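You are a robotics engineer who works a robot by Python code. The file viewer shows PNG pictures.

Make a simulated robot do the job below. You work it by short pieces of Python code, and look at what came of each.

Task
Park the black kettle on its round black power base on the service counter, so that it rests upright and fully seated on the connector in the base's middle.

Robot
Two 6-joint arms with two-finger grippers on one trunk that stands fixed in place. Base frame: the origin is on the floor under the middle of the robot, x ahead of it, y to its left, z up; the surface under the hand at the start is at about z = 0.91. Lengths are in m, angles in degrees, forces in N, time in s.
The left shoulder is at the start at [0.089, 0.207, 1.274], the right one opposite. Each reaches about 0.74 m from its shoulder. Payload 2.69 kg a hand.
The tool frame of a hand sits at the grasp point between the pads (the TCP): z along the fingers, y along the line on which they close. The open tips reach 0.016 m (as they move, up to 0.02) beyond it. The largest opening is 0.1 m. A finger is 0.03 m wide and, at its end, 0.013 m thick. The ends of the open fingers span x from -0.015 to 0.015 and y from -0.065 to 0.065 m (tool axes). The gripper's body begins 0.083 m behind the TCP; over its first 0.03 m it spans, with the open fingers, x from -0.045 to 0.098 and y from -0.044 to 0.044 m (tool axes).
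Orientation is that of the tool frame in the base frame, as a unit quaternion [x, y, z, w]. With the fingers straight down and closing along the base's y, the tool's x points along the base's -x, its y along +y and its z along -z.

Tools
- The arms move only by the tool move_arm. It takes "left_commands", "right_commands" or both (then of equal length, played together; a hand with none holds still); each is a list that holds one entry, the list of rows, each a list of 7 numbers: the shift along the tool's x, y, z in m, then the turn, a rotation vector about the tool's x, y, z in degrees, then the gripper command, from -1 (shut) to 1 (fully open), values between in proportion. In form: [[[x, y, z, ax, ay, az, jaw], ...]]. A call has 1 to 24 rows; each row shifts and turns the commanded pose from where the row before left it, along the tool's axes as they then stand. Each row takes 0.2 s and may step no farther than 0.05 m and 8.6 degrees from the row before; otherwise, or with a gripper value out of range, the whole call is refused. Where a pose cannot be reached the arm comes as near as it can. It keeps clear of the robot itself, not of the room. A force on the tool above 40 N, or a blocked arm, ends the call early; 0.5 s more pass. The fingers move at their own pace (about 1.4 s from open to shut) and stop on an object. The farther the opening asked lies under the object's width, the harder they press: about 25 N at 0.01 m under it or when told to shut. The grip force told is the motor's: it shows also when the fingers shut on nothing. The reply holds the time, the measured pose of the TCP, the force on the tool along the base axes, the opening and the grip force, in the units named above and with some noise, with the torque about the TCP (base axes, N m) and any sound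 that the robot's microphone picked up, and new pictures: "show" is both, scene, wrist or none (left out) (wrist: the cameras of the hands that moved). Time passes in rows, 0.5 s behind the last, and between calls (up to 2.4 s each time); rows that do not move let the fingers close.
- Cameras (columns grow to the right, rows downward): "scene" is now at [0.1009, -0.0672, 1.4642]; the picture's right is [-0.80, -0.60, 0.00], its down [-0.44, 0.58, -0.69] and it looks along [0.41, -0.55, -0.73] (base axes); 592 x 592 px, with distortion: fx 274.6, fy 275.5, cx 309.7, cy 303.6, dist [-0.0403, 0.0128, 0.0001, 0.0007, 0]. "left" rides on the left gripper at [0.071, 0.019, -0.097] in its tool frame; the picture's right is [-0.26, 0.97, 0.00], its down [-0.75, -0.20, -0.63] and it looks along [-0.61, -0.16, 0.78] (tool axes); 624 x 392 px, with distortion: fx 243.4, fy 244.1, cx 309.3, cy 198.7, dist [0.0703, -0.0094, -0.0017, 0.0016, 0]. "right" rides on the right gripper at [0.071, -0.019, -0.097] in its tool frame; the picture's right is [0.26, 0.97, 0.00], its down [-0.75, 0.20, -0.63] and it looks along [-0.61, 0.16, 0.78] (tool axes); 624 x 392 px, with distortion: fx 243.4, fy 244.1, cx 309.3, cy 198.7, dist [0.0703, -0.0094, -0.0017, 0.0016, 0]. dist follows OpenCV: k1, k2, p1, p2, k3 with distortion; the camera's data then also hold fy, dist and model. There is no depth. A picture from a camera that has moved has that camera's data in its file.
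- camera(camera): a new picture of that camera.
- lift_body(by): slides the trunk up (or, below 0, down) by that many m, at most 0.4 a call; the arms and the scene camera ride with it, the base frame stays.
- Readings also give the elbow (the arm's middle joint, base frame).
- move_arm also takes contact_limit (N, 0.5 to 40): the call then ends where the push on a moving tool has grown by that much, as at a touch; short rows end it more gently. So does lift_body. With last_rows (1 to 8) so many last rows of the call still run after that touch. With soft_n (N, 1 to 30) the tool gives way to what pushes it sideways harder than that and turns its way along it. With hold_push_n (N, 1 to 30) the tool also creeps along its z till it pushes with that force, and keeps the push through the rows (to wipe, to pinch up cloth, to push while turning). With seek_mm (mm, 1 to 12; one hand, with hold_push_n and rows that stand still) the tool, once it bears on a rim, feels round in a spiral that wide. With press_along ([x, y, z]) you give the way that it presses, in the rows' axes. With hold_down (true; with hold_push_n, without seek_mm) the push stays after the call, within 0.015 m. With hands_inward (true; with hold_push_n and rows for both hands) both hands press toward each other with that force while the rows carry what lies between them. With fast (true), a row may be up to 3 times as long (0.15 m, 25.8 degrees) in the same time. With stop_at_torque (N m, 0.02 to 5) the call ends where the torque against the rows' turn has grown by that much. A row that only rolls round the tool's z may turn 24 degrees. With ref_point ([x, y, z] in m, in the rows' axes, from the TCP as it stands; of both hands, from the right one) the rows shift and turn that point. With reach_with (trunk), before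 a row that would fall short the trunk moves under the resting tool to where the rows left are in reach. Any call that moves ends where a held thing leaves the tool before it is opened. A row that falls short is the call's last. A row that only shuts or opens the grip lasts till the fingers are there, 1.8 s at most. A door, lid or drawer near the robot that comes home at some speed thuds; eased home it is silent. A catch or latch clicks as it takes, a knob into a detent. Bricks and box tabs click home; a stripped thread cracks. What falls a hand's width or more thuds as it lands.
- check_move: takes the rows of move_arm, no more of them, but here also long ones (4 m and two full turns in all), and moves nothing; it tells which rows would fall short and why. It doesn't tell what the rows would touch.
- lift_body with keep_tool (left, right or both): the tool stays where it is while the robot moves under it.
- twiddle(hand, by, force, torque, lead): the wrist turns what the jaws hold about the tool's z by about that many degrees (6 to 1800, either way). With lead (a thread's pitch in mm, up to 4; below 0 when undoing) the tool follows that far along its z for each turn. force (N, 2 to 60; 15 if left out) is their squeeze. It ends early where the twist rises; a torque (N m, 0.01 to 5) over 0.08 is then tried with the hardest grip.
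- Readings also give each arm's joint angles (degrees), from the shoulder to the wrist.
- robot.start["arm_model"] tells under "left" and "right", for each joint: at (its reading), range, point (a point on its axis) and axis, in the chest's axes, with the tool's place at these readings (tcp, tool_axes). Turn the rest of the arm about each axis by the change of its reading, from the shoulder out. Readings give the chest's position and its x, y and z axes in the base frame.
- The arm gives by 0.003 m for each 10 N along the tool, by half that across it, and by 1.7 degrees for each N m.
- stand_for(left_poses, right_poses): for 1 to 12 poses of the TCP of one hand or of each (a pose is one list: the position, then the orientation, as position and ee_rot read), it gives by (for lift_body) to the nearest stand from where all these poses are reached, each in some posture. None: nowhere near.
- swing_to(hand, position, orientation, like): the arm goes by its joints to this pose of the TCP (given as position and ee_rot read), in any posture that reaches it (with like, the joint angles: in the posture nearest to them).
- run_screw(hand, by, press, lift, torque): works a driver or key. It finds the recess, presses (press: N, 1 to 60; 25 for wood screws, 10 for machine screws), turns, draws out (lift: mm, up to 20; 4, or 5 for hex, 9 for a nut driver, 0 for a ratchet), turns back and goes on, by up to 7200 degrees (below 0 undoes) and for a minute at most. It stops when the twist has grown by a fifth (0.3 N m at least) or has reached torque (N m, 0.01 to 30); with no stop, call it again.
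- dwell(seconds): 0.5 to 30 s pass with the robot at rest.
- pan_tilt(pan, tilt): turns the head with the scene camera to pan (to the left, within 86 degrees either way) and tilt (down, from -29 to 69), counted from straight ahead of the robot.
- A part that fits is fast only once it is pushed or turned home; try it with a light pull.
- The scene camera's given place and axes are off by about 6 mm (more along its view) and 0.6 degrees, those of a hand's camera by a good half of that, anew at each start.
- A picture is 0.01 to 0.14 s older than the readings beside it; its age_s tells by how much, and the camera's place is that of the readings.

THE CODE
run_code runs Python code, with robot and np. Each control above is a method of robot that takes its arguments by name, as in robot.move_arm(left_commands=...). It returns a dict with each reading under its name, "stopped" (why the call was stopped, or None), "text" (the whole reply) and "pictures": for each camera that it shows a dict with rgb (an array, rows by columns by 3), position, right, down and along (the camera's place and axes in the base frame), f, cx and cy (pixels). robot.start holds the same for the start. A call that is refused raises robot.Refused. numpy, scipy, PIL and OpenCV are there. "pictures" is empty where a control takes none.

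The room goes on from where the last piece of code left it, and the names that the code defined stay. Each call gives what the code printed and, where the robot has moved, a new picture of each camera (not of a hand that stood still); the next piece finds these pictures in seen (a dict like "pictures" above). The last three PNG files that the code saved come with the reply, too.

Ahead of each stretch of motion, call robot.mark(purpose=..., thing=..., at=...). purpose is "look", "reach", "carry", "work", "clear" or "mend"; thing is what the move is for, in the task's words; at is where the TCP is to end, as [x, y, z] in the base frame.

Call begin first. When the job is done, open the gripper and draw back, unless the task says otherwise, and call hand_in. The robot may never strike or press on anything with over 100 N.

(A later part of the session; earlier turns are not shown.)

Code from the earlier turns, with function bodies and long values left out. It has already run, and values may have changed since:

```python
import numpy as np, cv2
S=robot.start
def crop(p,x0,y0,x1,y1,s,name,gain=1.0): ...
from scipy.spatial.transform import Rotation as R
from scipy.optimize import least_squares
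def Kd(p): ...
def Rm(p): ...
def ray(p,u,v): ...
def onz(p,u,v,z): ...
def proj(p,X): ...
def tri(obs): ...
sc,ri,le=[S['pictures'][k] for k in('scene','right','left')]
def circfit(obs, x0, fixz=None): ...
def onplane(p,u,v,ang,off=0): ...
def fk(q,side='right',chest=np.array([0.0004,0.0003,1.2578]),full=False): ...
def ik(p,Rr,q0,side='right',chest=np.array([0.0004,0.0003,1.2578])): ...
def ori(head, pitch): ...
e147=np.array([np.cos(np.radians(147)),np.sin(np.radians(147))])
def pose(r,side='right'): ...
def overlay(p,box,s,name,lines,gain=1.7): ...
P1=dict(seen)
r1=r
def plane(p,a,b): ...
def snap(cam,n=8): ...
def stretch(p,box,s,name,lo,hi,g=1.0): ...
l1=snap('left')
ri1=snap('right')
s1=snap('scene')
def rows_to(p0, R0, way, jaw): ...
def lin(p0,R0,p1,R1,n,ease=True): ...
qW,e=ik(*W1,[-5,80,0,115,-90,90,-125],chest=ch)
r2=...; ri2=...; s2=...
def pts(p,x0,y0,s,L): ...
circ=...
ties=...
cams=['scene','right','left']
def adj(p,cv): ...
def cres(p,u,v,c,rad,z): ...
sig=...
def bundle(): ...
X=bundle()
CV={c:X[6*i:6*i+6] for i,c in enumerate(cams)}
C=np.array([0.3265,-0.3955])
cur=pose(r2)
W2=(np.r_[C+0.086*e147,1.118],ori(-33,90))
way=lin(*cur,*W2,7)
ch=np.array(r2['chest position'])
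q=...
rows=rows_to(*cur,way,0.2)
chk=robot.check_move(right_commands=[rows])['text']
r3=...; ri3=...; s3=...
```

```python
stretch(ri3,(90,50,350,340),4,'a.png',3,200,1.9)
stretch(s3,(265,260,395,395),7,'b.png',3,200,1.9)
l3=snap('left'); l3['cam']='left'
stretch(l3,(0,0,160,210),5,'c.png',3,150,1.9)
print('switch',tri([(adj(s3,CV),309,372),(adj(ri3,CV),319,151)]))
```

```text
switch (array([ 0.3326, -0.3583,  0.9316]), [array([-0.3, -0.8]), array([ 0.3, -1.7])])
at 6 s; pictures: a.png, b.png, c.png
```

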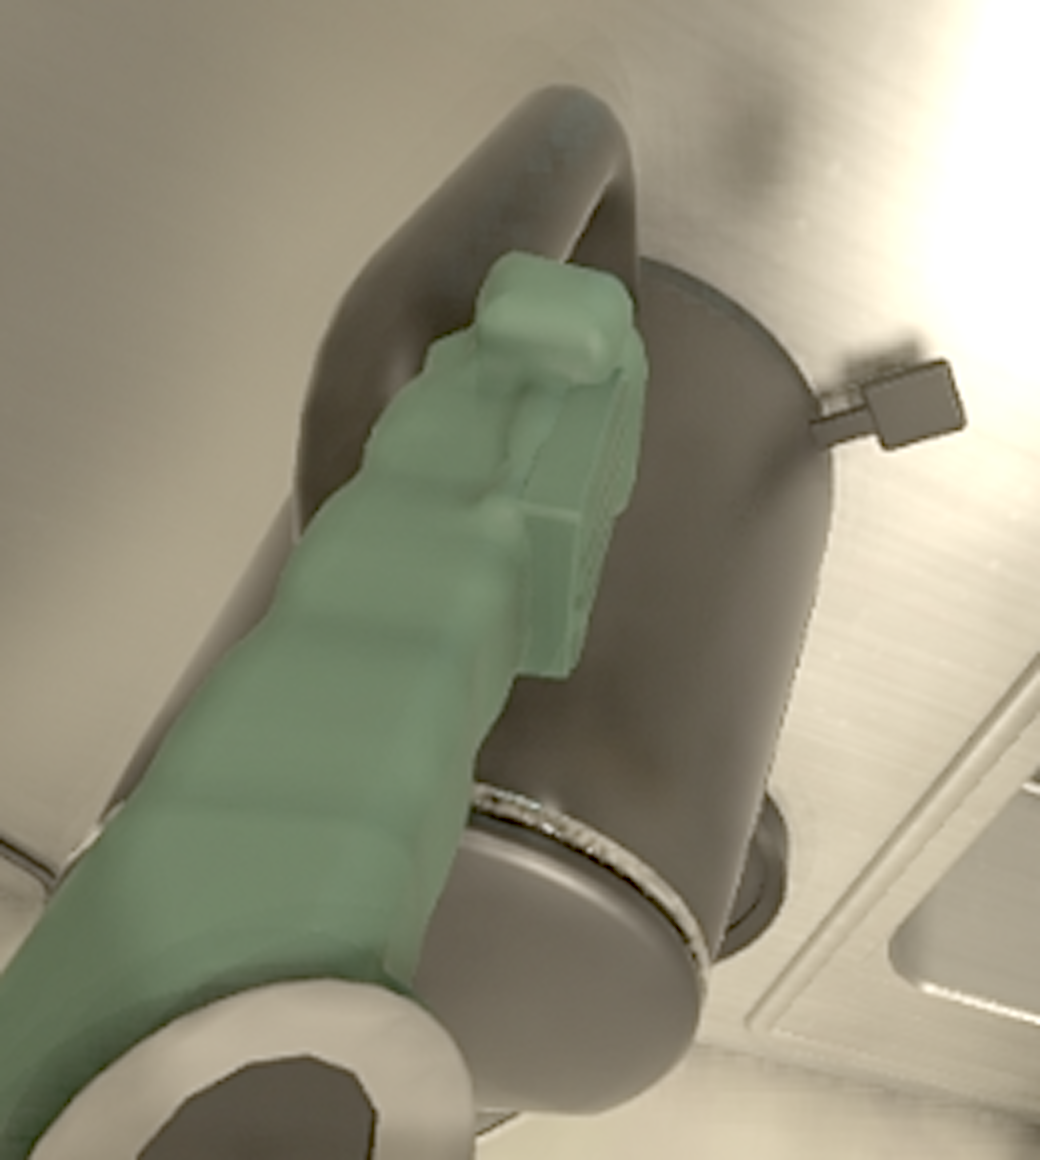

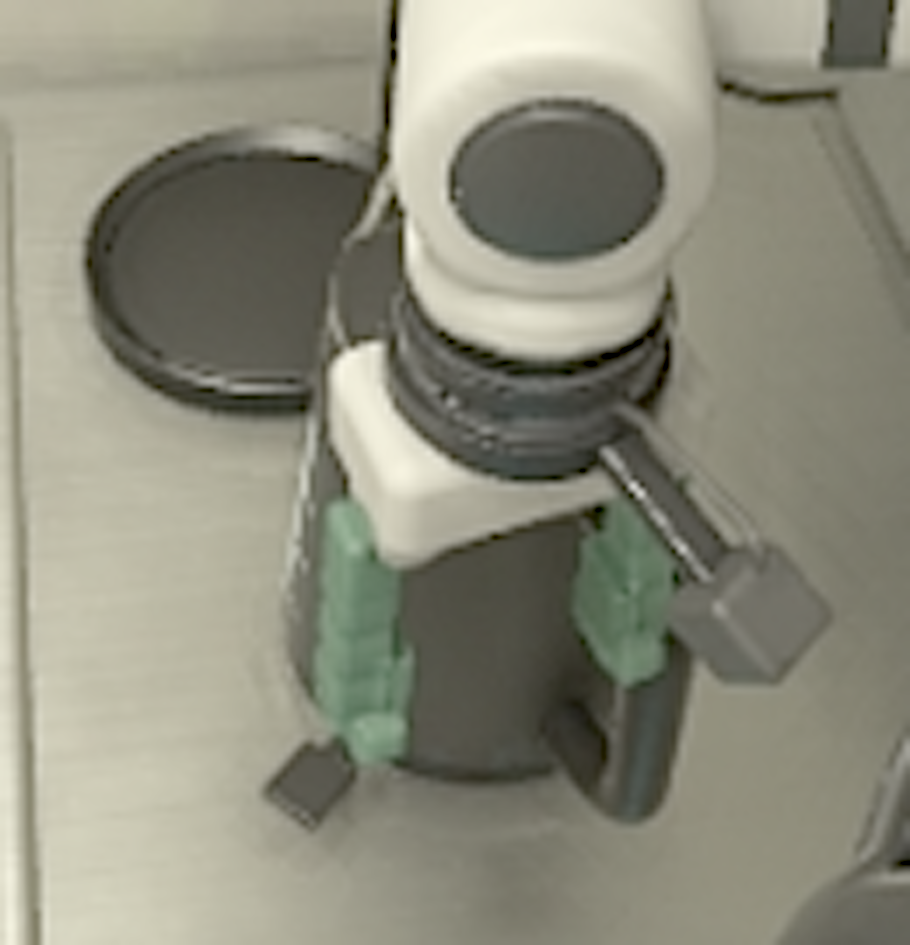

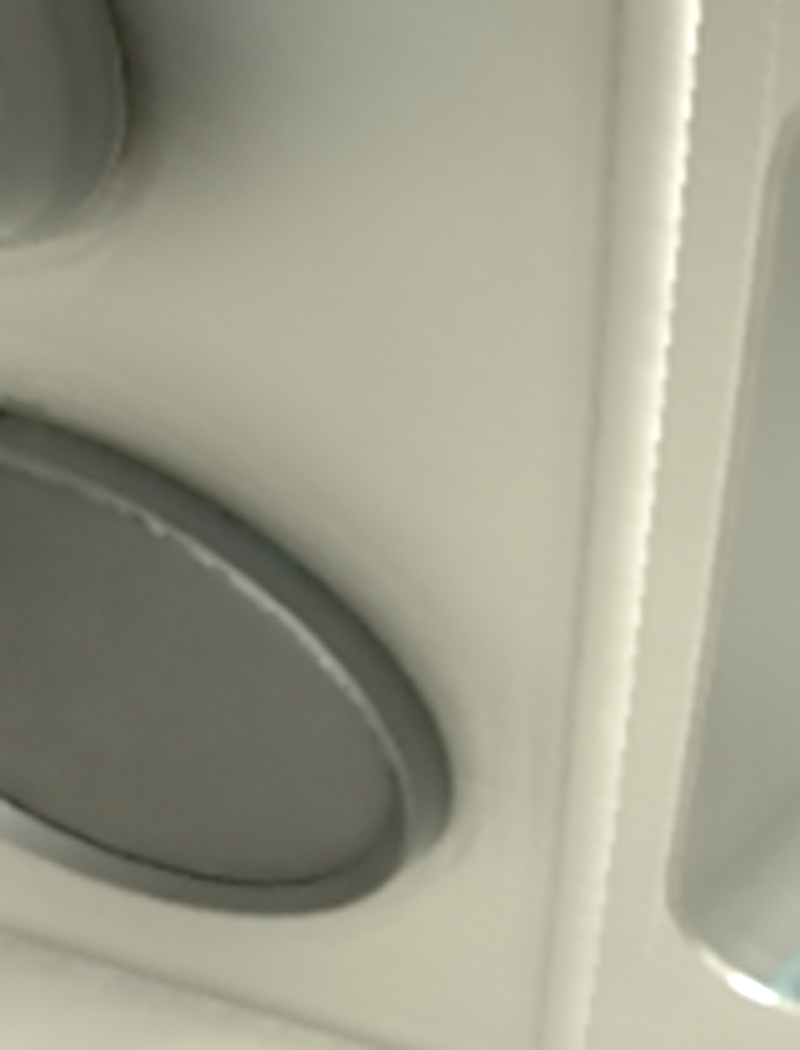

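```python
s3b=snap('scene',4); print('change',np.abs(s3b['rgbf']-s3['rgbf'])[330:390,295:370].mean())
stretch(ri3,(340,140,440,270),7,'a.png',3,200,1.9)
circ['kbot2']=pts(ri3,90,50,4,[(650,259),(700,281),(750,318),(790,362),(815,405)])+pts(s3,265,260,7,[(400,768),(440,779),(490,782),(540,774),(300,690)])
circ['kring2']=pts(ri3,90,50,4,[(480,797),(540,815),(600,847),(655,887),(695,935)])
circ['bfloor']+=pts(s3,265,260,7,[(130,203),(180,168),(250,150),(310,157),(360,175)])
circ['btop']+=pts(s3,265,260,7,[(100,205),(150,155),(210,131),(280,125),(350,138)])
circ['bbot']+=pts(s3,265,260,7,[(115,355),(170,395),(230,413),(295,410)])
ties['sw2']=pts(ri3,90,50,4,[(915,404)])+pts(s3,265,260,7,[(310,783)])
ties['drain']+= [(s3,196.5,366.5)]
for k in('kbot2','kring2'):
    o=[(adj(p,CV),u,v) for p,u,v in circ[k]]
    rad,z=(X[28],X[29]) if k=='kbot2' else (X[30],X[31])
    s=least_squares(lambda c:[cres(p,u,v,c,rad,z) for p,u,v in o],[.328,-.47],x_scale=.01); print(k,s.x,s.fun.round(1))
```

```text
change 0.37256482
kbot2 [ 0.3354 -0.4752] [ 0.2  0.1  0.5  0.5  0.5 -0.9 -1.  -0.9 -0.8 -0.9]
kring2 [ 0.3391 -0.4759] [ 0.1 -0.4  0.2  0.2 -0.2]
at 6 s; pictures: a.png
```

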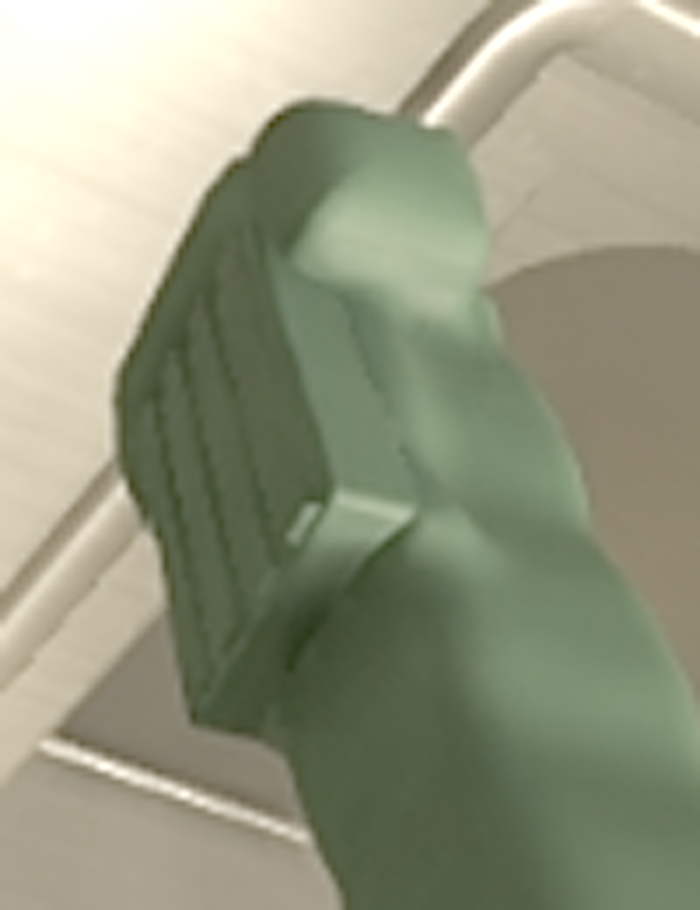

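```python
padobs=[(1,-1,pts(ri3,90,50,4,[(580,515)])[0]),(-1,-1,pts(ri3,90,50,4,[(567,677)])[0]),(1,1,pts(ri3,340,140,7,[(333,495)])[0]),(-1,1,pts(ri3,340,140,7,[(195,722)])[0])]
# nominal camera in the tool frame, from reported poses
pt,Rt=pose(r3); 
tc=dict(ri3); tc['position']=Rt.T@(ri3['position']-pt); print(tc['position'])
tc['position']=np.array([0.071,-0.019,-0.097]); 
est=[]
for rr,pp in[(S,ri),(r1,P1['right']),(r2,ri2),(r3,ri3)]:
    a,b=pose(rr); est.append(np.r_[b.T@(pp['position']-a),R.from_matrix(b.T@Rm(pp)).as_rotvec()]); print(est[-1])
est=np.mean(est,0); tc['position']=est[:3]; tc['right'],tc['down'],tc['along']=R.from_rotvec(est[3:]).as_matrix().T
def bundle2():
    names=list(ties)
    x0=np.r_[np.zeros(18),.528,-.585,.327,-.395,.08,.915,.09,.922,.093,.907,.08,.91,.06,1.1,.335,-.475,.009,.028,-.02,np.concatenate([tri(o)[0] for o in ties.values()])]
    def f(x,show=False):
        cv={c:x[6*i:6*i+6] for i,c in enumerate(cams)}; cache={}
        def A(p):
            if id(p) not in cache: cache[id(p)]=adj(p,cv)
            return cache[id(p)]
        out=[cv[c]/sig[c]*0.5 for c in cams]
        for k,o in circ.items():
            i=['bfloor','btop','bbot','kbot','kring'].index(k.rstrip('2'))
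            c=x[18:20] if k[0]=='b' else (x[32:34] if k[-1]=='2' else x[20:22])
            rr=np.array([cres(A(p),u,v,c,x[22+2*i],x[23+2*i]) for p,u,v in o]); out.append(rr*0.7)
            if show: print(k,x[22+2*i:24+2*i],rr.round(1))
        rr=np.concatenate([proj(A(tc),[sx*x[34],sy*x[35],x[36]])[0]-o[1:] for sx,sy,o in padobs]); out.append(rr)
        if show: print('pads',x[34:37],rr.round(1))
        for i,(k,o) in enumerate(ties.items()):
            Xp=x[37+3*i:40+3*i]; rr=np.concatenate([proj(A(p),Xp)[0]-[u,v] for p,u,v in o]); out.append(rr)
            if show: print(k,Xp,rr.round(1))
        return np.concatenate(out)
    s=least_squares(f,x0,x_scale=0.003,loss='soft_l1',f_scale=0.7); f(s.x,True)
    cov=np.linalg.inv(s.jac.T@s.jac)*0.25
    print('base',s.x[18:20],'kettle',s.x[20:22],'kettle2',s.x[32:34],np.sqrt(np.diag(cov))[18:34])
    return s.x
X=bundle2(); CV={c:X[6*i:6*i+6] for i,c in enumerate(cams)}; print(CV)
```

```text
[ 0.0715 -0.0183 -0.0975]
[ 0.0726 -0.0202 -0.0967 -0.5798 -0.4429  1.2555]
[ 0.0705 -0.0201 -0.097  -0.579  -0.4442  1.2552]
[ 0.0713 -0.0193 -0.0971 -0.5796 -0.4461  1.258 ]
[ 0.0715 -0.0183 -0.0975 -0.5793 -0.4432  1.2565]
bfloor [0.0785 0.9215] [-0.1 -0.1 -0.1 -0.2  0.1  0.4 -0.   0.2 -0.3 -0.5 -0.3 -0.3 -0.1  0.6
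  0.4 -0.2  0.2 -0.2 -0.2 -0.   0.2  0.1  0.2  0.2  0.2 -0.2 -0.3 -0.1
 -0.   0.6  0.9]
btop [0.0895 0.9279] [ 0.5 -0.1  0.2  0.3  0.2  0.2 -0.2 -0.1  0.  -0.  -0.1 -0.3 -0.4 -0.2
 -0.   0.2  0.2  0.4  0.4  0.1 -0.3 -0.6 -0.8 -0.2  0.1 -0.2 -0.2 -0.1
  0. ]
bbot [0.0923 0.9127] [-0.4 -0.1  0.5  1.4  0.4 -2.4 -0.9 -0.9 -0.7  0.1  0.8  0.1  1.1  0.2
 -0.3 -0.6  0.4  0.  -0.3  0.5  0.1 -0.1  0.4]
kbot [0.0797 0.9124] [-0.3  0.4 -0.4 -1.5 -2.3 -0.4 -0.3  0.1  0.7  0.3  0.2  0.3  0.8  0.7
  0.4  0.8  0.6  0.3  0.9  0.6 -0.1 -0.5  0.2 -0.6 -0.8 -0.6  1.4  0.8
  0.3  0.4]
kring [0.0593 1.1024] [-0.7 -0.2  0.3 -0.3 -0.2 -0.3 -0.8 -0.5 -0.4  0.7  0.9  0.6  1.   0.6
  0.8  0.7  0.2 -0.5 -0.2  0.  -0.1  0.6  0.2 -0.8 -0.6 -0.8 -0.6]
kbot2 [0.0797 0.9124] [-0.4 -0.4  0.2  0.4  0.4 -0.5 -0.5 -0.5 -0.5 -0.4]
kring2 [0.0593 1.1024] [ 0.6 -0.1  0.4  0.2 -0.5]
pads [ 0.0101  0.03   -0.0207] [ 0.1  0.5 -0.2 -0.2  0.2 -0.4 -0.2  0.1]
drain [ 0.7241 -0.2217  0.7371] [-0.2 -0.1  0.1  0.4  0.3  0.1  0.1 -0.1  0.3 -0.4 -0.  -0.4 -0.5  0.1
  0.3 -0.1]
sw [ 0.3309 -0.281   0.9303] [ 0.4 -0.3  0.1  0.2  0.1  0.5  0.9 -0.2 -0.3  0.4]
knob [ 0.336  -0.3996  1.1339] [0. 0. 0. 0.]
hingeA [ 0.2673 -0.3717  1.1082] [-0.2 -0.1  0.3  0. ]
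hingeB [ 0.2829 -0.3489  1.1005] [ 0.3  0.2 -0.4 -0. ]
sw2 [ 0.3312 -0.3602  0.9341] [ 0.  -0.2 -0.1 -0.4]
base [ 0.5244 -0.5791] kettle [ 0.3265 -0.3936] kettle2 [ 0.3342 -0.4743] [0.0029 0.003  0.0009 0.0006 0.0011 0.0048 0.0012 0.0048 0.0012 0.0048
 0.0006 0.004  0.0006 0.0034 0.0013 0.0012]
{'scene': array([-0.0012, -0.0025,  0.0027, -0.0001, -0.0054, -0.0024]), 'right': array([0.0004, 0.0038, 0.0068, 0.0067, 0.0039, 0.0079]), 'left': array([ 0.0004,  0.0003,  0.0017,  0.0039,  0.0041, -0.0034])}
at 6 s; pictures: none, as the robot has not moved
```

```python
C1=X[20:22].copy(); C2=X[32:34].copy(); Bc=X[18:20].copy()
h1=pts(ri,150,0,6,[(180,635),(330,425),(480,238),(540,188),(620,138),(700,92),(740,83),(790,120),(806,185),(760,290),(675,430),(510,635),(340,825)])\
 +pts(ri1,100,0,5,[(612,358),(690,245),(757,152),(825,92),(880,57),(920,42),(955,90),(925,175),(862,265),(780,360),(705,445)])\
 +pts(ri2,190,0,5,[(445,10),(425,210),(590,15),(545,250)])\
 +pts(sc,270,270,8,[(462,365),(520,470),(545,560),(542,700),(540,315),(600,400),(645,485),(658,580),(640,700),(620,820),(580,868),(520,835),(480,770)])
h2=pts(ri3,90,50,4,[(300,520),(300,440),(322,345),(365,265),(450,175),(520,108),(565,86),(615,115),(635,180),(638,250),(570,250)])
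from scipy.interpolate import CubicSpline
def rays(o): return [(adj(p,CV)['position'],ray(adj(p,CV),u,v)) for p,u,v in o]
R1,R2=rays(h1),rays(h2)
n0_=np.array([[.055,1.083],[.085,1.082],[.11,1.072],[.122,1.045],[.125,1.0],[.122,.962],[.105,.942],[.075,.938]])
def curve(nd,c,a):
    cs=CubicSpline(np.arange(len(nd)),nd)(np.linspace(0,len(nd)-1,400))
    return np.stack([c[0]+cs[:,0]*np.cos(a),c[1]+cs[:,0]*np.sin(a),cs[:,1]],1)
def f(x):
    nd=x[3:].reshape(-1,2); out=[]
    for RR,c,a in[(R1,C1,x[0]),(R2,C2,x[1])]:
        cu=curve(nd,c,a)
        for o,d in RR: out.append((np.linalg.norm(np.cross(cu-o,d),axis=1).min()-x[2])*1000)
    return np.r_[out,((nd-n0_)/0.012).ravel()]
s=least_squares(f,np.r_[np.radians([147,150.7]),.012,n0_.ravel()],x_scale=.003,loss='soft_l1')
print(np.degrees(s.x[:2]),s.x[2]); ND=s.x[3:].reshape(-1,2); print(ND, s.fun.round(1)); A2=s.x[1]
# wall silhouettes
for o,c in [(pts(ri3,90,50,4,[(830,520),(808,620),(780,735),(748,845),(718,940),(285,510),(200,655),(115,800)]),C2),(pts(ri,0,0,3,[(480,120),(350,200),(200,305),(800,395),(740,510),(680,630)]),C1)]:
    for oo,d in rays(o):
        t=-((oo[:2]-c)@d[:2])/(d[:2]@d[:2]); P=oo+t*d; rmin=np.linalg.norm(P[:2]-c); sl=d[2]/np.linalg.norm(d[:2])
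        # tangent point for a wall with dr/dz=-0.12
        k=-0.12*sl; ss=k*rmin/np.sqrt(1-k*k); print('r %.4f z %.3f'%(np.hypot(rmin,ss),P[2]+ss*sl))
overlay(adj(ri3,CV),(90,50,350,340),4,'a.png',[(curve(ND,C2,A2),(255,0,0))])
overlay(adj(s3,CV),(265,260,395,395),7,'b.png',[(curve(ND,C2,A2),(255,0,0))])
```

```text
[147.2021 149.5168] 0.01148438026825951
[[0.0533 1.0842]
 [0.0864 1.0874]
 [0.114  1.0826]
 [0.1242 1.0457]
 [0.1226 0.9963]
 [0.1247 0.9711]
 [0.1007 0.9526]
 [0.0737 0.9433]] [ 0.2  0.2  0.5  0.1 -0.1 -0.1  0.8  1.   0.2 -0.2  0.1  0.4  0.4  0.3
  1.2  1.6 -0.2 -0.5 -0.5 -0.9 -0.3  0.4 -0.  -0.4 -0.  -0.6  0.  -0.1
 -1.   0.1  1.2  0.  -0.7 -0.2  0.4 -0.2 -1.1 -1.4 -0.6 -0.4 -1.8 -0.
 -0.   0.3  0.4  1.   0.4  0.2  0.2  0.4  0.1 -5.6 -0.1  0.1  0.1  0.5
  0.3  0.9  0.2  0.1 -0.2 -0.3  0.2  0.8 -0.4  0.9 -0.1  0.4]
r 0.0806 z 0.911
r 0.0753 z 0.971
r 0.0700 z 1.023
r 0.0650 z 1.061
r 0.0610 z 1.088
r 0.0696 z 1.004
r 0.0639 z 1.054
r 0.0595 z 1.090
r 0.0787 z 0.924
r 0.0693 z 1.019
r 0.0609 z 1.085
r 0.0781 z 0.890
r 0.0685 z 1.013
r 0.0637 z 1.087
at 6 s; pictures: a.png, b.png
```

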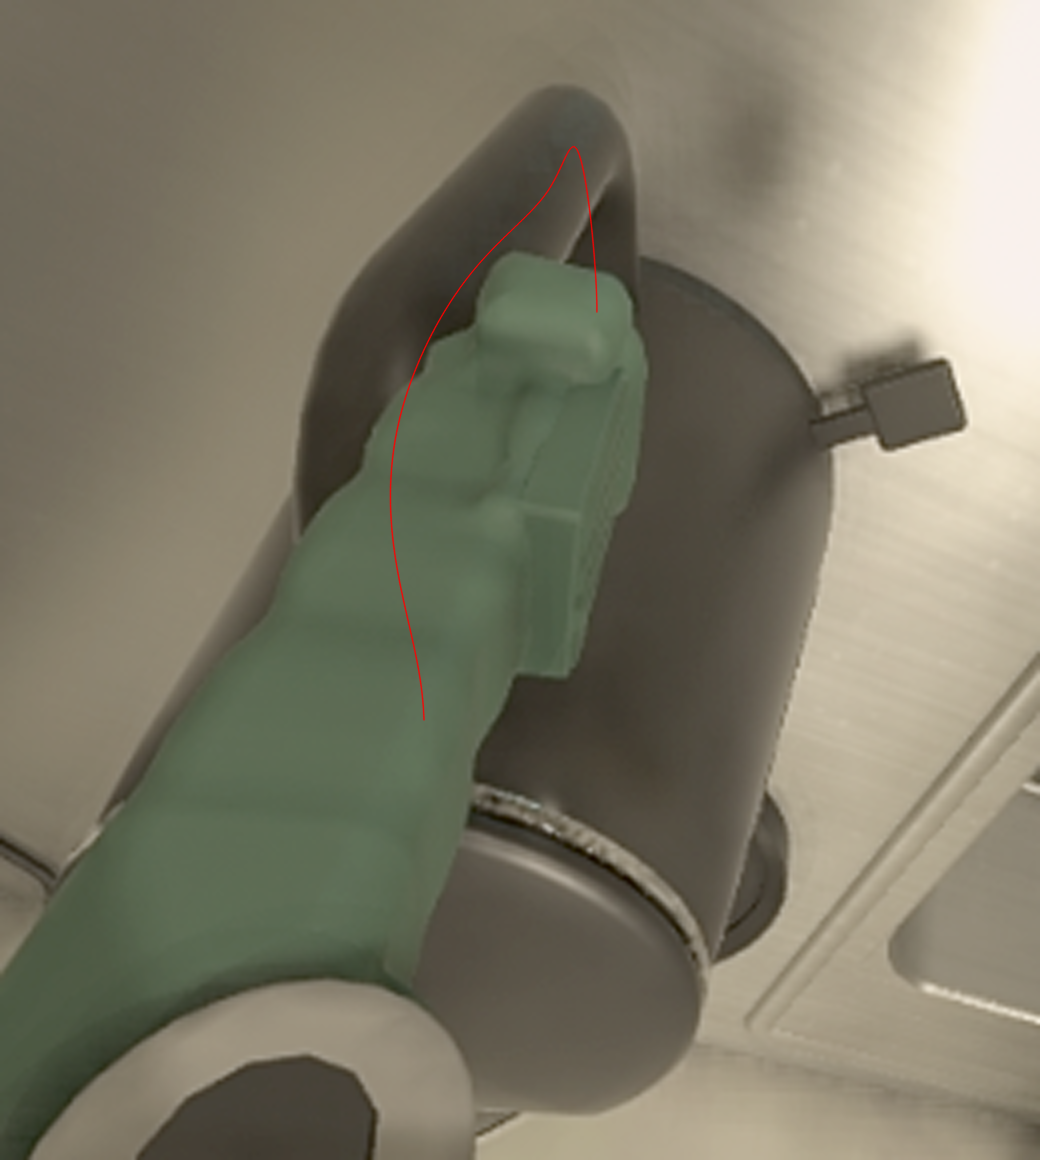

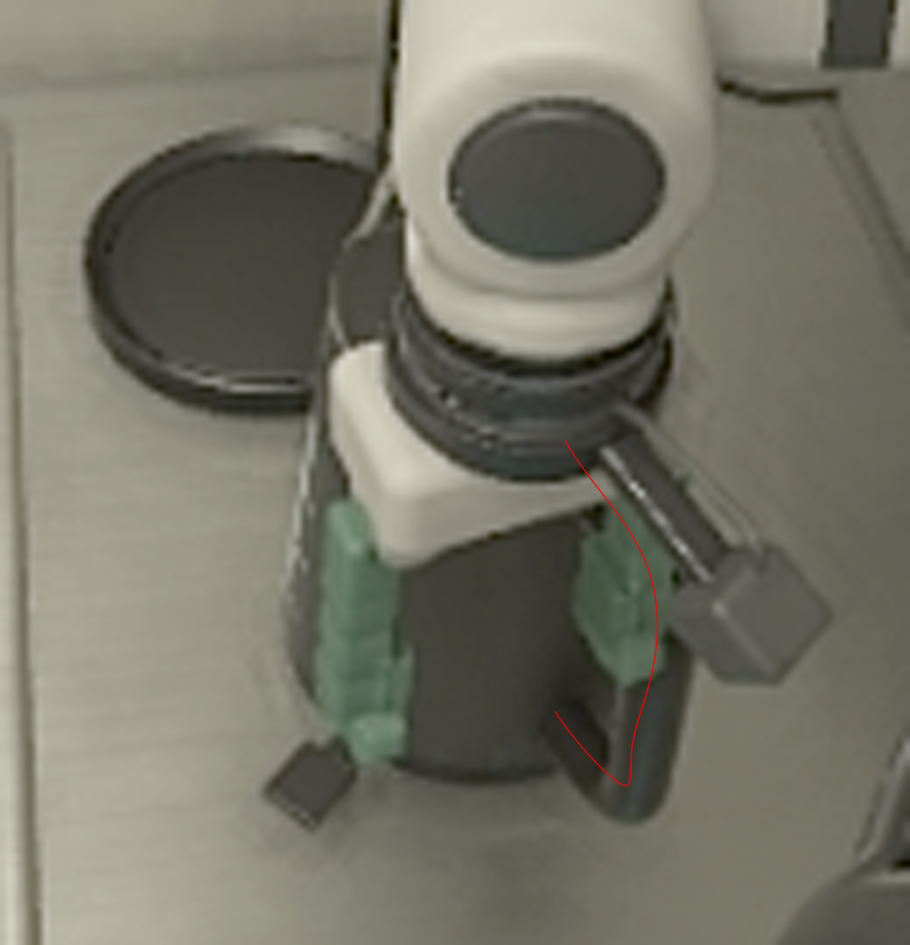

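```python
hd=np.degrees(A2)-180; eH=np.array([np.cos(A2),np.sin(A2)])
cmd=(W2[0].copy(),W2[1].copy())
W3=(np.r_[C2+0.084*eH,1.122],ori(hd,90))
way=lin(*cmd,*W3,6)
for i,dz in enumerate([0.010,0.013,0.013,0.010,0.005,0]): way[i]=(way[i][0]+[0,0,dz],way[i][1])
q=np.array(r3['right_joint angles']); ch=np.array(r3['chest position'])
for w in way+[(np.r_[C2+0.081*eH,1.076],W3[1])]:
    q,e=ik(*w,q,chest=ch); print(w[0].round(3),q.round(0),round(e,2))
rows=rows_to(*cmd,way,0.2)
chk=robot.check_move(right_commands=[rows])['text']; print(chk)
if chk.startswith('every row'):
    robot.mark(purpose="reach",thing="black kettle",at=W3[0].tolist())
    r=robot.move_arm(right_commands=[rows]); print(r['text']); r4=r; cmd=W3
    ri4=snap('right'); s4=snap('scene'); ri4['cam']='right'; s4['cam']='scene'
    t=np.linspace(0,2*np.pi,120)
    def ringp(c,rad,z): return np.stack([c[0]+rad*np.cos(t),c[1]+rad*np.sin(t),z+0*t],1)
    overlay(adj(ri4,CV),(170,20,450,330),3,'a.png',[(curve(ND,C2,A2),(255,0,0)),(ringp(C2,X[30],X[31]),(0,255,255)),(ringp(C2,X[28],X[29]),(255,255,0))])
```

```text
[ 0.255 -0.359  1.128] [ -15.   93.    0.  124.  -95.   76. -117.] 0.0
[ 0.257 -0.373  1.132] [ -26.  107.    0.  121.  -87.   59. -122.] 0.0
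[ 0.258 -0.39   1.133] [ -28.  109.    0.  117.  -85.   58. -127.] 0.5
[ 0.26  -0.407  1.131] [ -30.  109.    0.  113.  -83.   57. -132.] 0.81
[ 0.261 -0.422  1.127] [ -32.  108.    0.  110.  -81.   56. -137.] 0.89
[ 0.262 -0.432  1.122] [ -33.  108.    0.  107.  -80.   55. -140.] 0.82
[ 0.264 -0.433  1.076] [ -22.   87.    0.  105.  -98.   70. -140.] 0.0
right hand would fall short: row 3, 4, 5 (row 3: the arm can't take that pose from this posture; short by 0.019 m and 0.0 degrees; the last pose is in reach with the trunk moved by -0.35 m; with reach_with the robot looks for a place from which the rows are in reach)
at 6 s; pictures: scene
```

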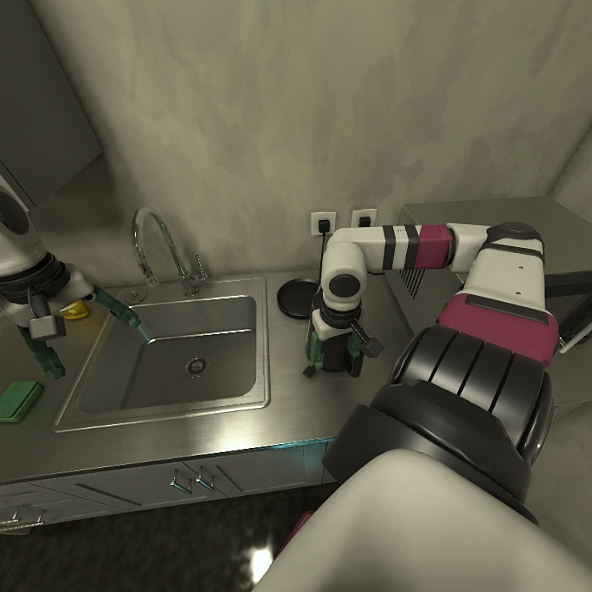

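```python
qq=[-20,88,0,108,-97,70,-135]
for pitch in(90,95,100):
  print('pitch',pitch)
  for z in(1.135,1.125,1.115,1.105,1.095):
    out=[]
    for rad in(0.084,0.07,0.055,0.04):
        q,e=ik(np.r_[C2+rad*eH,z],ori(hd,pitch),qq,chest=ch); out.append('%4.0f/%3.1f/%4.0f'%(q[1],e,q[6]))
    print('  ',z,out)
for h in(-30,-35,-40,-45,-50,-55):
    eh=np.array([np.cos(np.radians(h)),np.sin(np.radians(h))])
    print(h,[ (lambda a:(a[0].round(0).tolist(),round(a[1],2)))(ik(np.r_[Bc-0.081*eh,z],ori(h,90),[30,60,0,45,-130,97,-160],chest=ch)) for z in(1.12,1.08)])
```

```text
pitch 90
   1.135 [' 108/1.4/-140', ' 108/0.8/-143', ' 108/0.1/-146', '  95/0.0/-146']
   1.125 [' 108/1.0/-140', ' 108/0.4/-143', '  99/0.0/-144', '  92/0.0/-145']
   1.115 [' 108/0.5/-141', ' 103/0.0/-142', '  94/0.0/-143', '  89/0.0/-145']
   1.105 [' 106/0.0/-140', '  96/0.0/-141', '  90/0.0/-143', '  86/0.0/-146']
   1.095 ['  96/0.0/-139', '  91/0.0/-141', '  87/0.0/-144', '  83/0.0/-146']
pitch 95
   1.135 [' 107/0.6/-145', ' 103/0.0/-146', '  93/0.0/-146', '  88/0.0/-148']
   1.125 [' 107/0.1/-146', '  96/0.0/-145', '  90/0.0/-146', '  86/0.0/-148']
   1.115 ['  98/0.0/-143', '  92/0.0/-144', '  87/0.0/-146', '  83/0.0/-148']
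   1.105 ['  93/0.0/-143', '  88/0.0/-144', '  84/0.0/-147', '  81/0.0/-149']
   1.095 ['  89/0.0/-143', '  85/0.0/-145', '  82/0.0/-147', '  79/0.0/-149']
pitch 100
   1.135 ['  97/0.0/-146', '  91/0.0/-147', '  86/0.0/-148', '  82/0.0/-150']
   1.125 ['  93/0.0/-146', '  88/0.0/-147', '  84/0.0/-149', '  81/0.0/-151']
   1.115 ['  89/0.0/-145', '  85/0.0/-147', '  82/0.0/-149', '  79/0.0/-151']
   1.105 ['  86/0.0/-145', '  83/0.0/-147', '  80/0.0/-149', '  77/0.0/-152']
   1.095 ['  83/0.0/-146', '  80/0.0/-148', '  78/0.0/-150', '  75/0.0/-152']
-30 [([33.0, 63.0, 0.0, 51.0, -129.0, 98.0, -172.0], np.float64(1.95)), ([31.0, 60.0, 0.0, 49.0, -131.0, 93.0, -172.0], np.float64(2.26))]
-35 [([37.0, 62.0, 0.0, 45.0, -132.0, 99.0, -172.0], np.float64(0.79)), ([35.0, 59.0, 0.0, 43.0, -133.0, 93.0, -172.0], np.float64(1.11))]
-40 [([41.0, 60.0, 0.0, 40.0, -134.0, 99.0, -170.0], np.float64(0.0)), ([39.0, 57.0, 0.0, 36.0, -135.0, 93.0, -172.0], np.float64(0.06))]
-45 [([41.0, 60.0, 0.0, 40.0, -135.0, 99.0, -165.0], np.float64(0.0)), ([40.0, 57.0, 0.0, 36.0, -136.0, 93.0, -167.0], np.float64(0.0))]
-50 [([42.0, 59.0, 0.0, 40.0, -136.0, 99.0, -160.0], np.float64(0.0)), ([41.0, 56.0, 0.0, 35.0, -137.0, 93.0, -161.0], np.float64(0.0))]
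-55 [([44.0, 58.0, 0.0, 39.0, -137.0, 99.0, -154.0], np.float64(0.0)), ([42.0, 55.0, 0.0, 34.0, -138.0, 93.0, -156.0], np.float64(0.0))]
at 6 s; pictures: none, as the robot has not moved
```

```python
W3=(np.r_[C2+0.083*eH,1.120],ori(hd,99))
way=lin(*cmd,*W3,6)
for i,(dz,pi) in enumerate(zip([0.008,0.012,0.012,0.009,0.004,0],[93,96,98.5,99.5,99.5,99])):
    way[i]=(way[i][0]+[0,0,dz],ori(-33+(hd+33)*(i+1)/6,pi))
q=np.array(r3['right_joint angles'])
for w in way:
    q,e=ik(*w,q,chest=ch); print(w[0].round(3),q.round(0),round(e,2))
rows=rows_to(*cmd,way,0.2)
chk=robot.check_move(right_commands=[rows])['text']; print(chk)
t=np.linspace(0,2*np.pi,120)
def ringp(c,rad,z): return np.stack([c[0]+rad*np.cos(t),c[1]+rad*np.sin(t),z+0*t],1)
if chk.startswith('every row'):
    robot.mark(purpose="reach",thing="black kettle",at=W3[0].tolist())
    r=robot.move_arm(right_commands=[rows]); print(r['text']); r4=r; cmd=W3
    ri4=snap('right'); s4=snap('scene'); ri4['cam']='right'; s4['cam']='scene'
    overlay(adj(ri4,CV),(170,0,450,330),3,'a.png',[(curve(ND,C2,A2),(255,0,0)),(ringp(C2,X[30],X[31]),(0,255,255)),(ringp(C2,X[28],X[29]),(255,255,0))])
```

```text
[ 0.255 -0.359  1.126] [ -12.   89.    0.  121.  -94.   82. -120.] 0.0
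[ 0.257 -0.373  1.131] [ -14.   91.    0.  116.  -89.   81. -126.] 0.0
[ 0.259 -0.39   1.131] [ -15.   92.    0.  111.  -86.   81. -133.] 0.0
[ 0.26  -0.407  1.128] [ -16.   92.    0.  106.  -85.   82. -138.] 0.0
[ 0.262 -0.422  1.124] [ -17.   92.    0.  103.  -85.   81. -142.] 0.0
[ 0.263 -0.432  1.12 ] [ -18.   92.    0.  101.  -85.   80. -145.] 0.0
every row is in reach
time_s: 7.6
left_position: [0.524, -0.0596, 1.2443]
left_ee_rot: [0.0, 1.0, 0.0, 0.0]
left_force: [-0.1, -0.5, -1.2]
left_torque: [-0.02, -0.01, -0.02]
left_grip_width: 0.0998
left_gripper_force: 0.0
left_joint angles: [86.3, -5.7, 0.0, 36.1, -164.1, 115.0, -149.4]
left_elbow: [0.3547, 0.0971, 1.3742]
right_position: [0.2613, -0.4342, 1.1189]
right_ee_rot: [0.262, 0.962, 0.018, -0.079]
right_force: [0.3, 0.1, 1.1]
right_torque: [-0.01, 0.0, 0.01]
right_grip_width: 0.0599
right_gripper_force: 0.1
right_joint angles: [-17.9, 92.4, 0.0, 101.0, -85.0, 80.1, -144.8]
right_elbow: [0.0656, -0.4999, 1.3847]
right joints allow a turn about the tool's z of: [310.0, -20.0]
trunk travel left (down, up): [-0.935, 0.005]
chest position: [0.001, 0.0009, 1.3806]
chest axes: [[1.0, 0.0, -0.0001], [0.0, 1.0, 0.0001], [0.0001, -0.0001, 1.0]]
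head pan, tilt: [-52.9, 46.7]
at 8 s; pictures: scene, right, a.png
```

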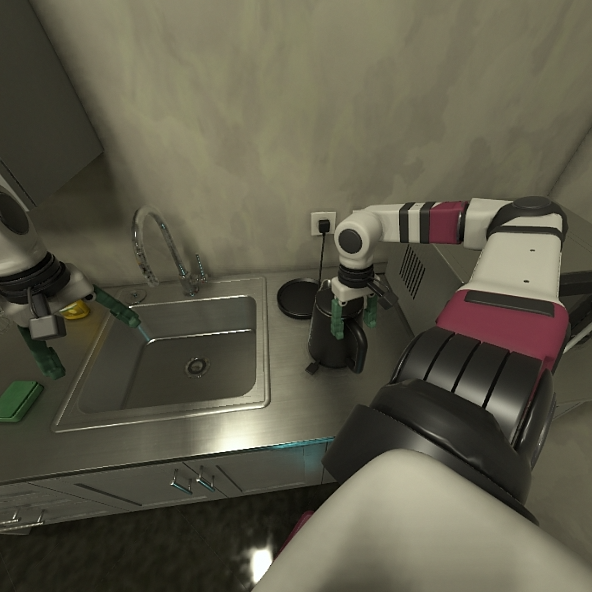

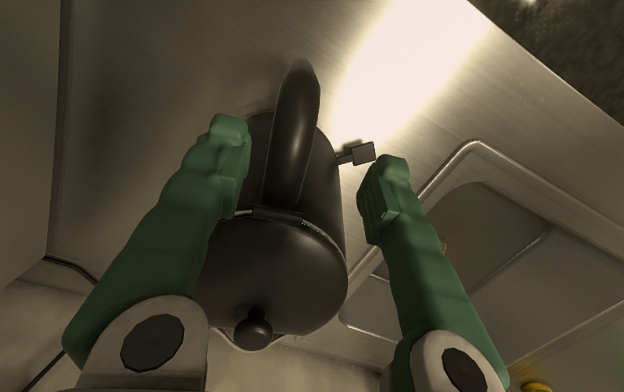

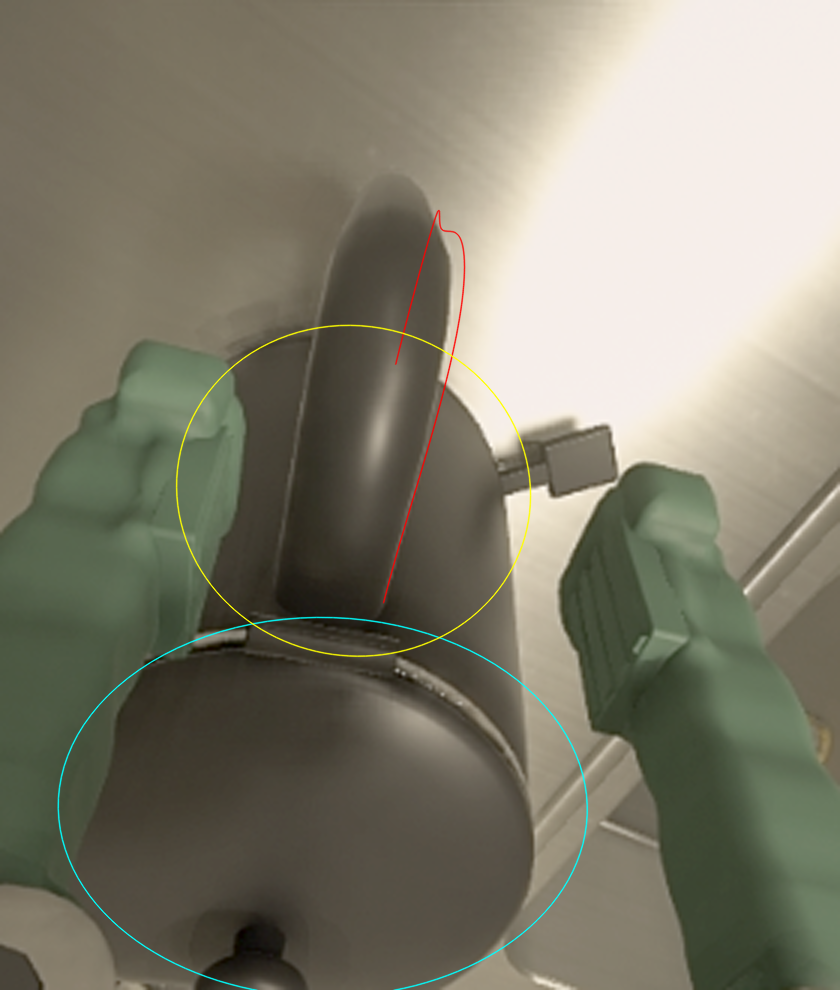

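```python
stretch(ri4,(220,40,400,360),4,'a.png',3,200,1.9)
stretch(s4,(265,260,395,395),7,'b.png',3,200,1.9)
l4=snap('left'); l4['cam']='left'
stretch(l4,(0,0,160,210),5,'c.png',3,150,1.9)
print(tri([(adj(s4,CV),311.5,368.5),(adj(ri4,CV),363.3,153)]))
```

```text
(array([ 0.333 , -0.3738,  0.9278]), [array([-0.2, -0.2]), array([-0.1, -0.7])])
at 8 s; pictures: a.png, b.png, c.png
```

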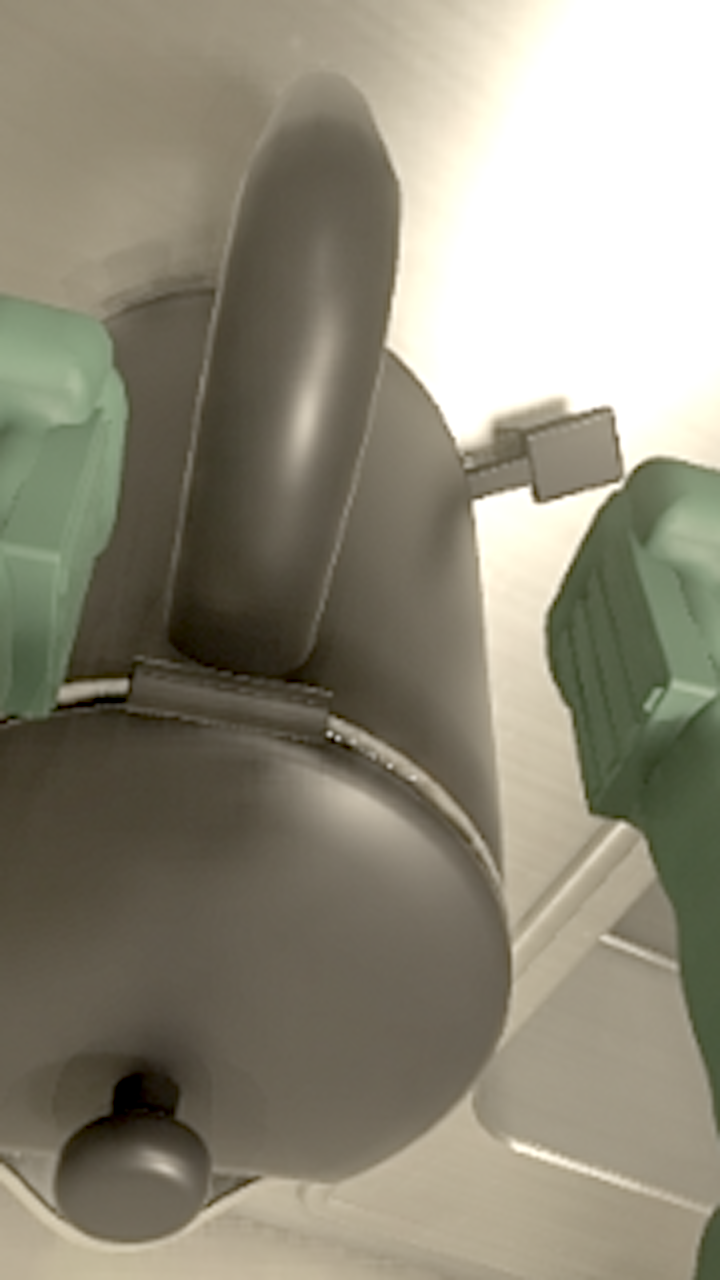

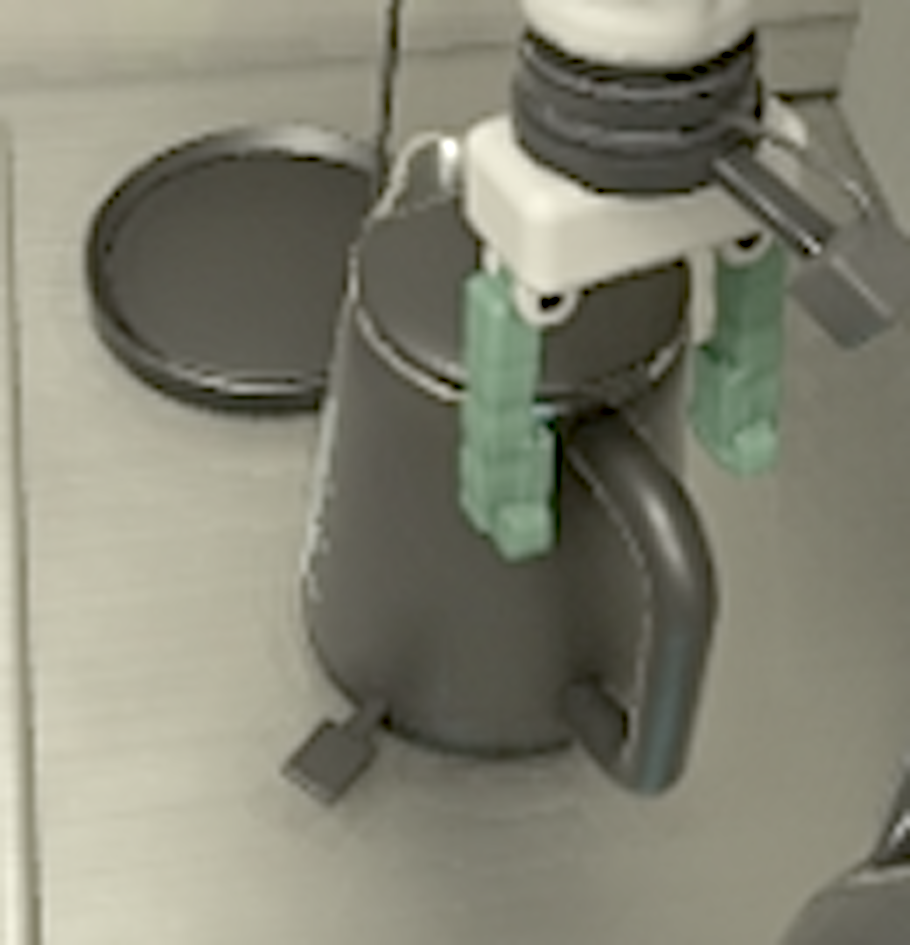

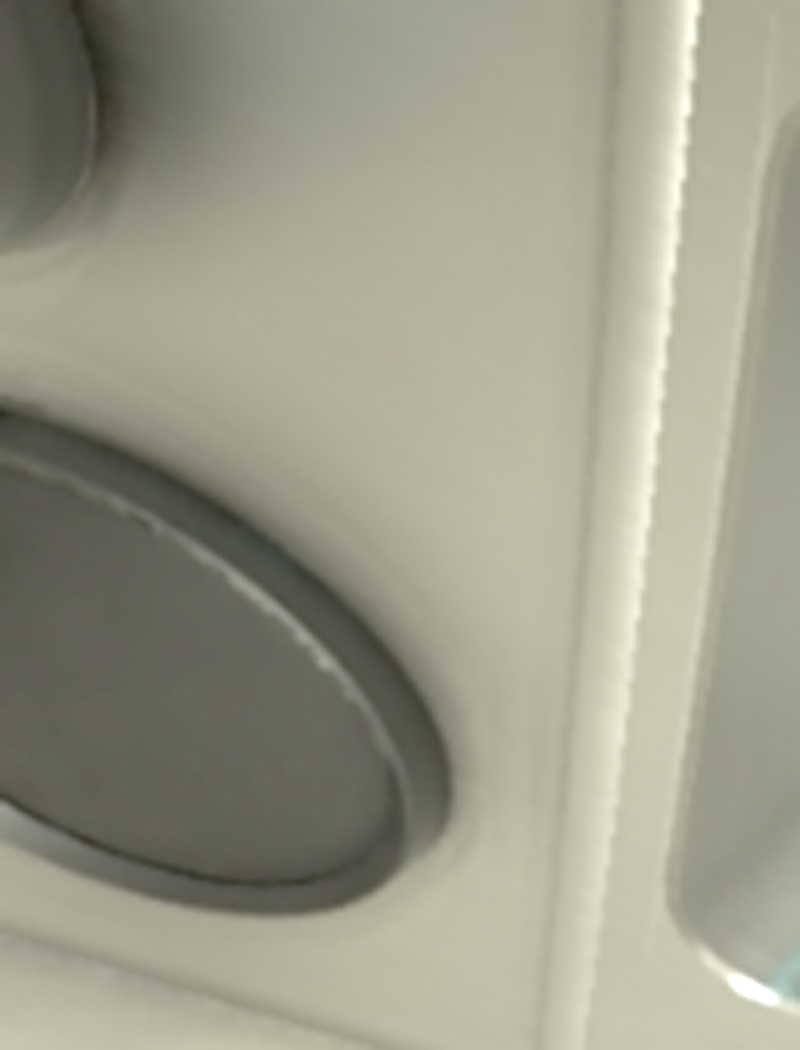

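```python
kb3=pts(ri4,220,40,4,[(120,314),(165,296),(210,289),(392,352),(430,392),(458,445)])+pts(s4,265,260,7,[(315,640),(345,692),(400,735),(460,755),(520,757),(565,745)])
kr3=pts(ri4,220,40,4,[(65,692),(120,686),(340,728),(400,762),(450,810),(490,868)])+pts(s4,265,260,7,[(362,310),(400,358),(450,393),(640,372),(675,340)])
h3=pts(ri4,220,40,4,[(168,620),(190,450),(215,300),(240,185),(275,115),(325,71),(365,105),(400,195),(385,350),(350,500),(317,640)])+pts(s4,265,260,7,[(640,420),(690,490),(717,590),(705,680),(683,770),(650,797),(580,462),(630,520),(648,590),(640,690)])
kbA=[(adj(p,CV),u,v) for p,u,v in kb3]; krA=[(adj(p,CV),u,v) for p,u,v in kr3]; R3=rays(h3)
def f(x):
    c=x[:2]; cu=curve(ND,c,x[2])
    return np.r_[[cres(p,u,v,c,X[28],X[29]) for p,u,v in kbA],[cres(p,u,v,c,X[30],X[31])*.6 for p,u,v in krA],[(np.linalg.norm(np.cross(cu-o,d),axis=1).min()-0.0115)*1000 for o,d in R3]]
s=least_squares(f,[.334,-.487,A2],x_scale=.003,loss='soft_l1'); print(s.x[:2],np.degrees(s.x[2]),s.fun.round(1))
C3=s.x[:2].copy(); A3=s.x[2]
a=snap('right',3); print('change',np.abs(a['rgbf']-ri4['rgbf'])[50:350,250:380].mean())
overlay(adj(ri4,CV),(170,0,450,370),3,'a.png',[(curve(ND,C3,A3),(255,0,0)),(ringp(C3,X[30],X[31]),(0,255,255)),(ringp(C3,X[28],X[29]),(255,255,0))])
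print(ri4['position']-pose(r4)[0], pose(r4)[0]-cmd[0])
```

```text
[ 0.3342 -0.4873] 150.45179421846268 [ 1.3  0.8  0.7  0.5  0.  -0.1  0.9  0.3 -0.2 -0.4 -0.4 -0.   0.1  0.
  0.1  0.1  0.5  0.2  0.2  0.2 -0.3  0.2 -0.  -0.4  0.3  0.2  0.  -1.1
  0.6  0.2  0.4  0.5  0.7  1.5  2.   0.5 -0.7  0.6  0.2  2.4 -0.5 -1.9
 -0.2 -3.9]
change 2.6197522
[-0.0568  0.0122  0.1079] [-0.0014 -0.002  -0.0011]
at 8 s; pictures: a.png
```

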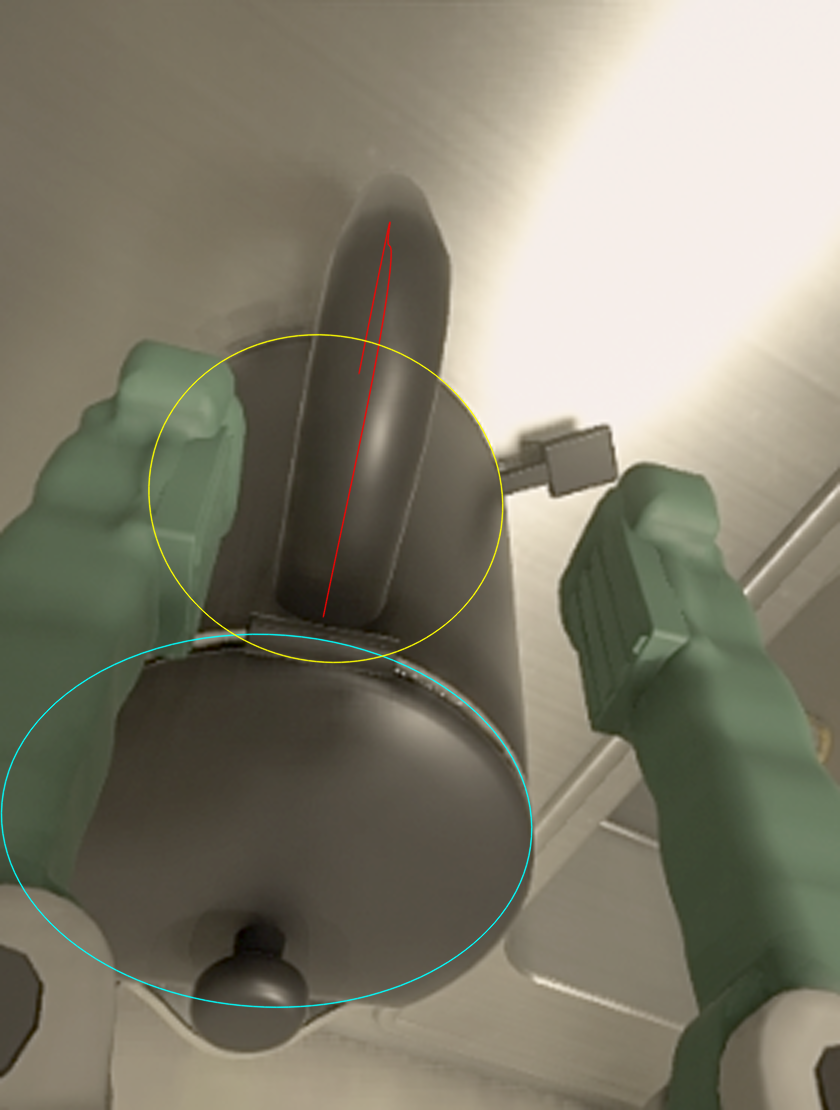

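```python
ri5=snap('right'); ri5['cam']='right'; s5=snap('scene'); s5['cam']='scene'
print(ri5['position']-ri4['position'], np.abs(ri5['rgbf']-a['rgbf'])[50:350,250:380].mean(), np.abs(s5['rgbf']-s4['rgbf'])[330:390,295:340].mean())
def shift(p,q,box):
    x0,y0,x1,y1=box
    A=p['rgbf'][y0:y1,x0:x1].mean(2).astype(np.float32);B_=q['rgbf'][y0:y1,x0:x1].mean(2).astype(np.float32)
    w=np.eye(2,3,dtype=np.float32); cv2.findTransformECC(A,B_,w,cv2.MOTION_TRANSLATION,(3,100,1e-6),None,1); return w[:,2]
print('switch',shift(ri4,ri5,(340,135,378,168)),'sink corner',shift(ri4,ri5,(450,130,500,170)),'knob',shift(ri4,ri5,(225,315,285,360)),'scene sw',shift(s4,s5,(300,355,330,380)))
overlay(adj(ri5,CV),(170,0,450,370),3,'a.png',[(curve(ND,C3,A3),(255,0,0)),(ringp(C3,X[30],X[31]),(0,255,255)),(ringp(C3,X[28],X[29]),(255,255,0))])
```

```text
[0. 0. 0.] 1.9912784 0.2970216
switch [-0.0031  0.0015] sink corner [ 0.001  -0.0011] knob [0.0003 0.0008] scene sw [-0.0087 -0.0037]
at 8 s; pictures: a.png
```

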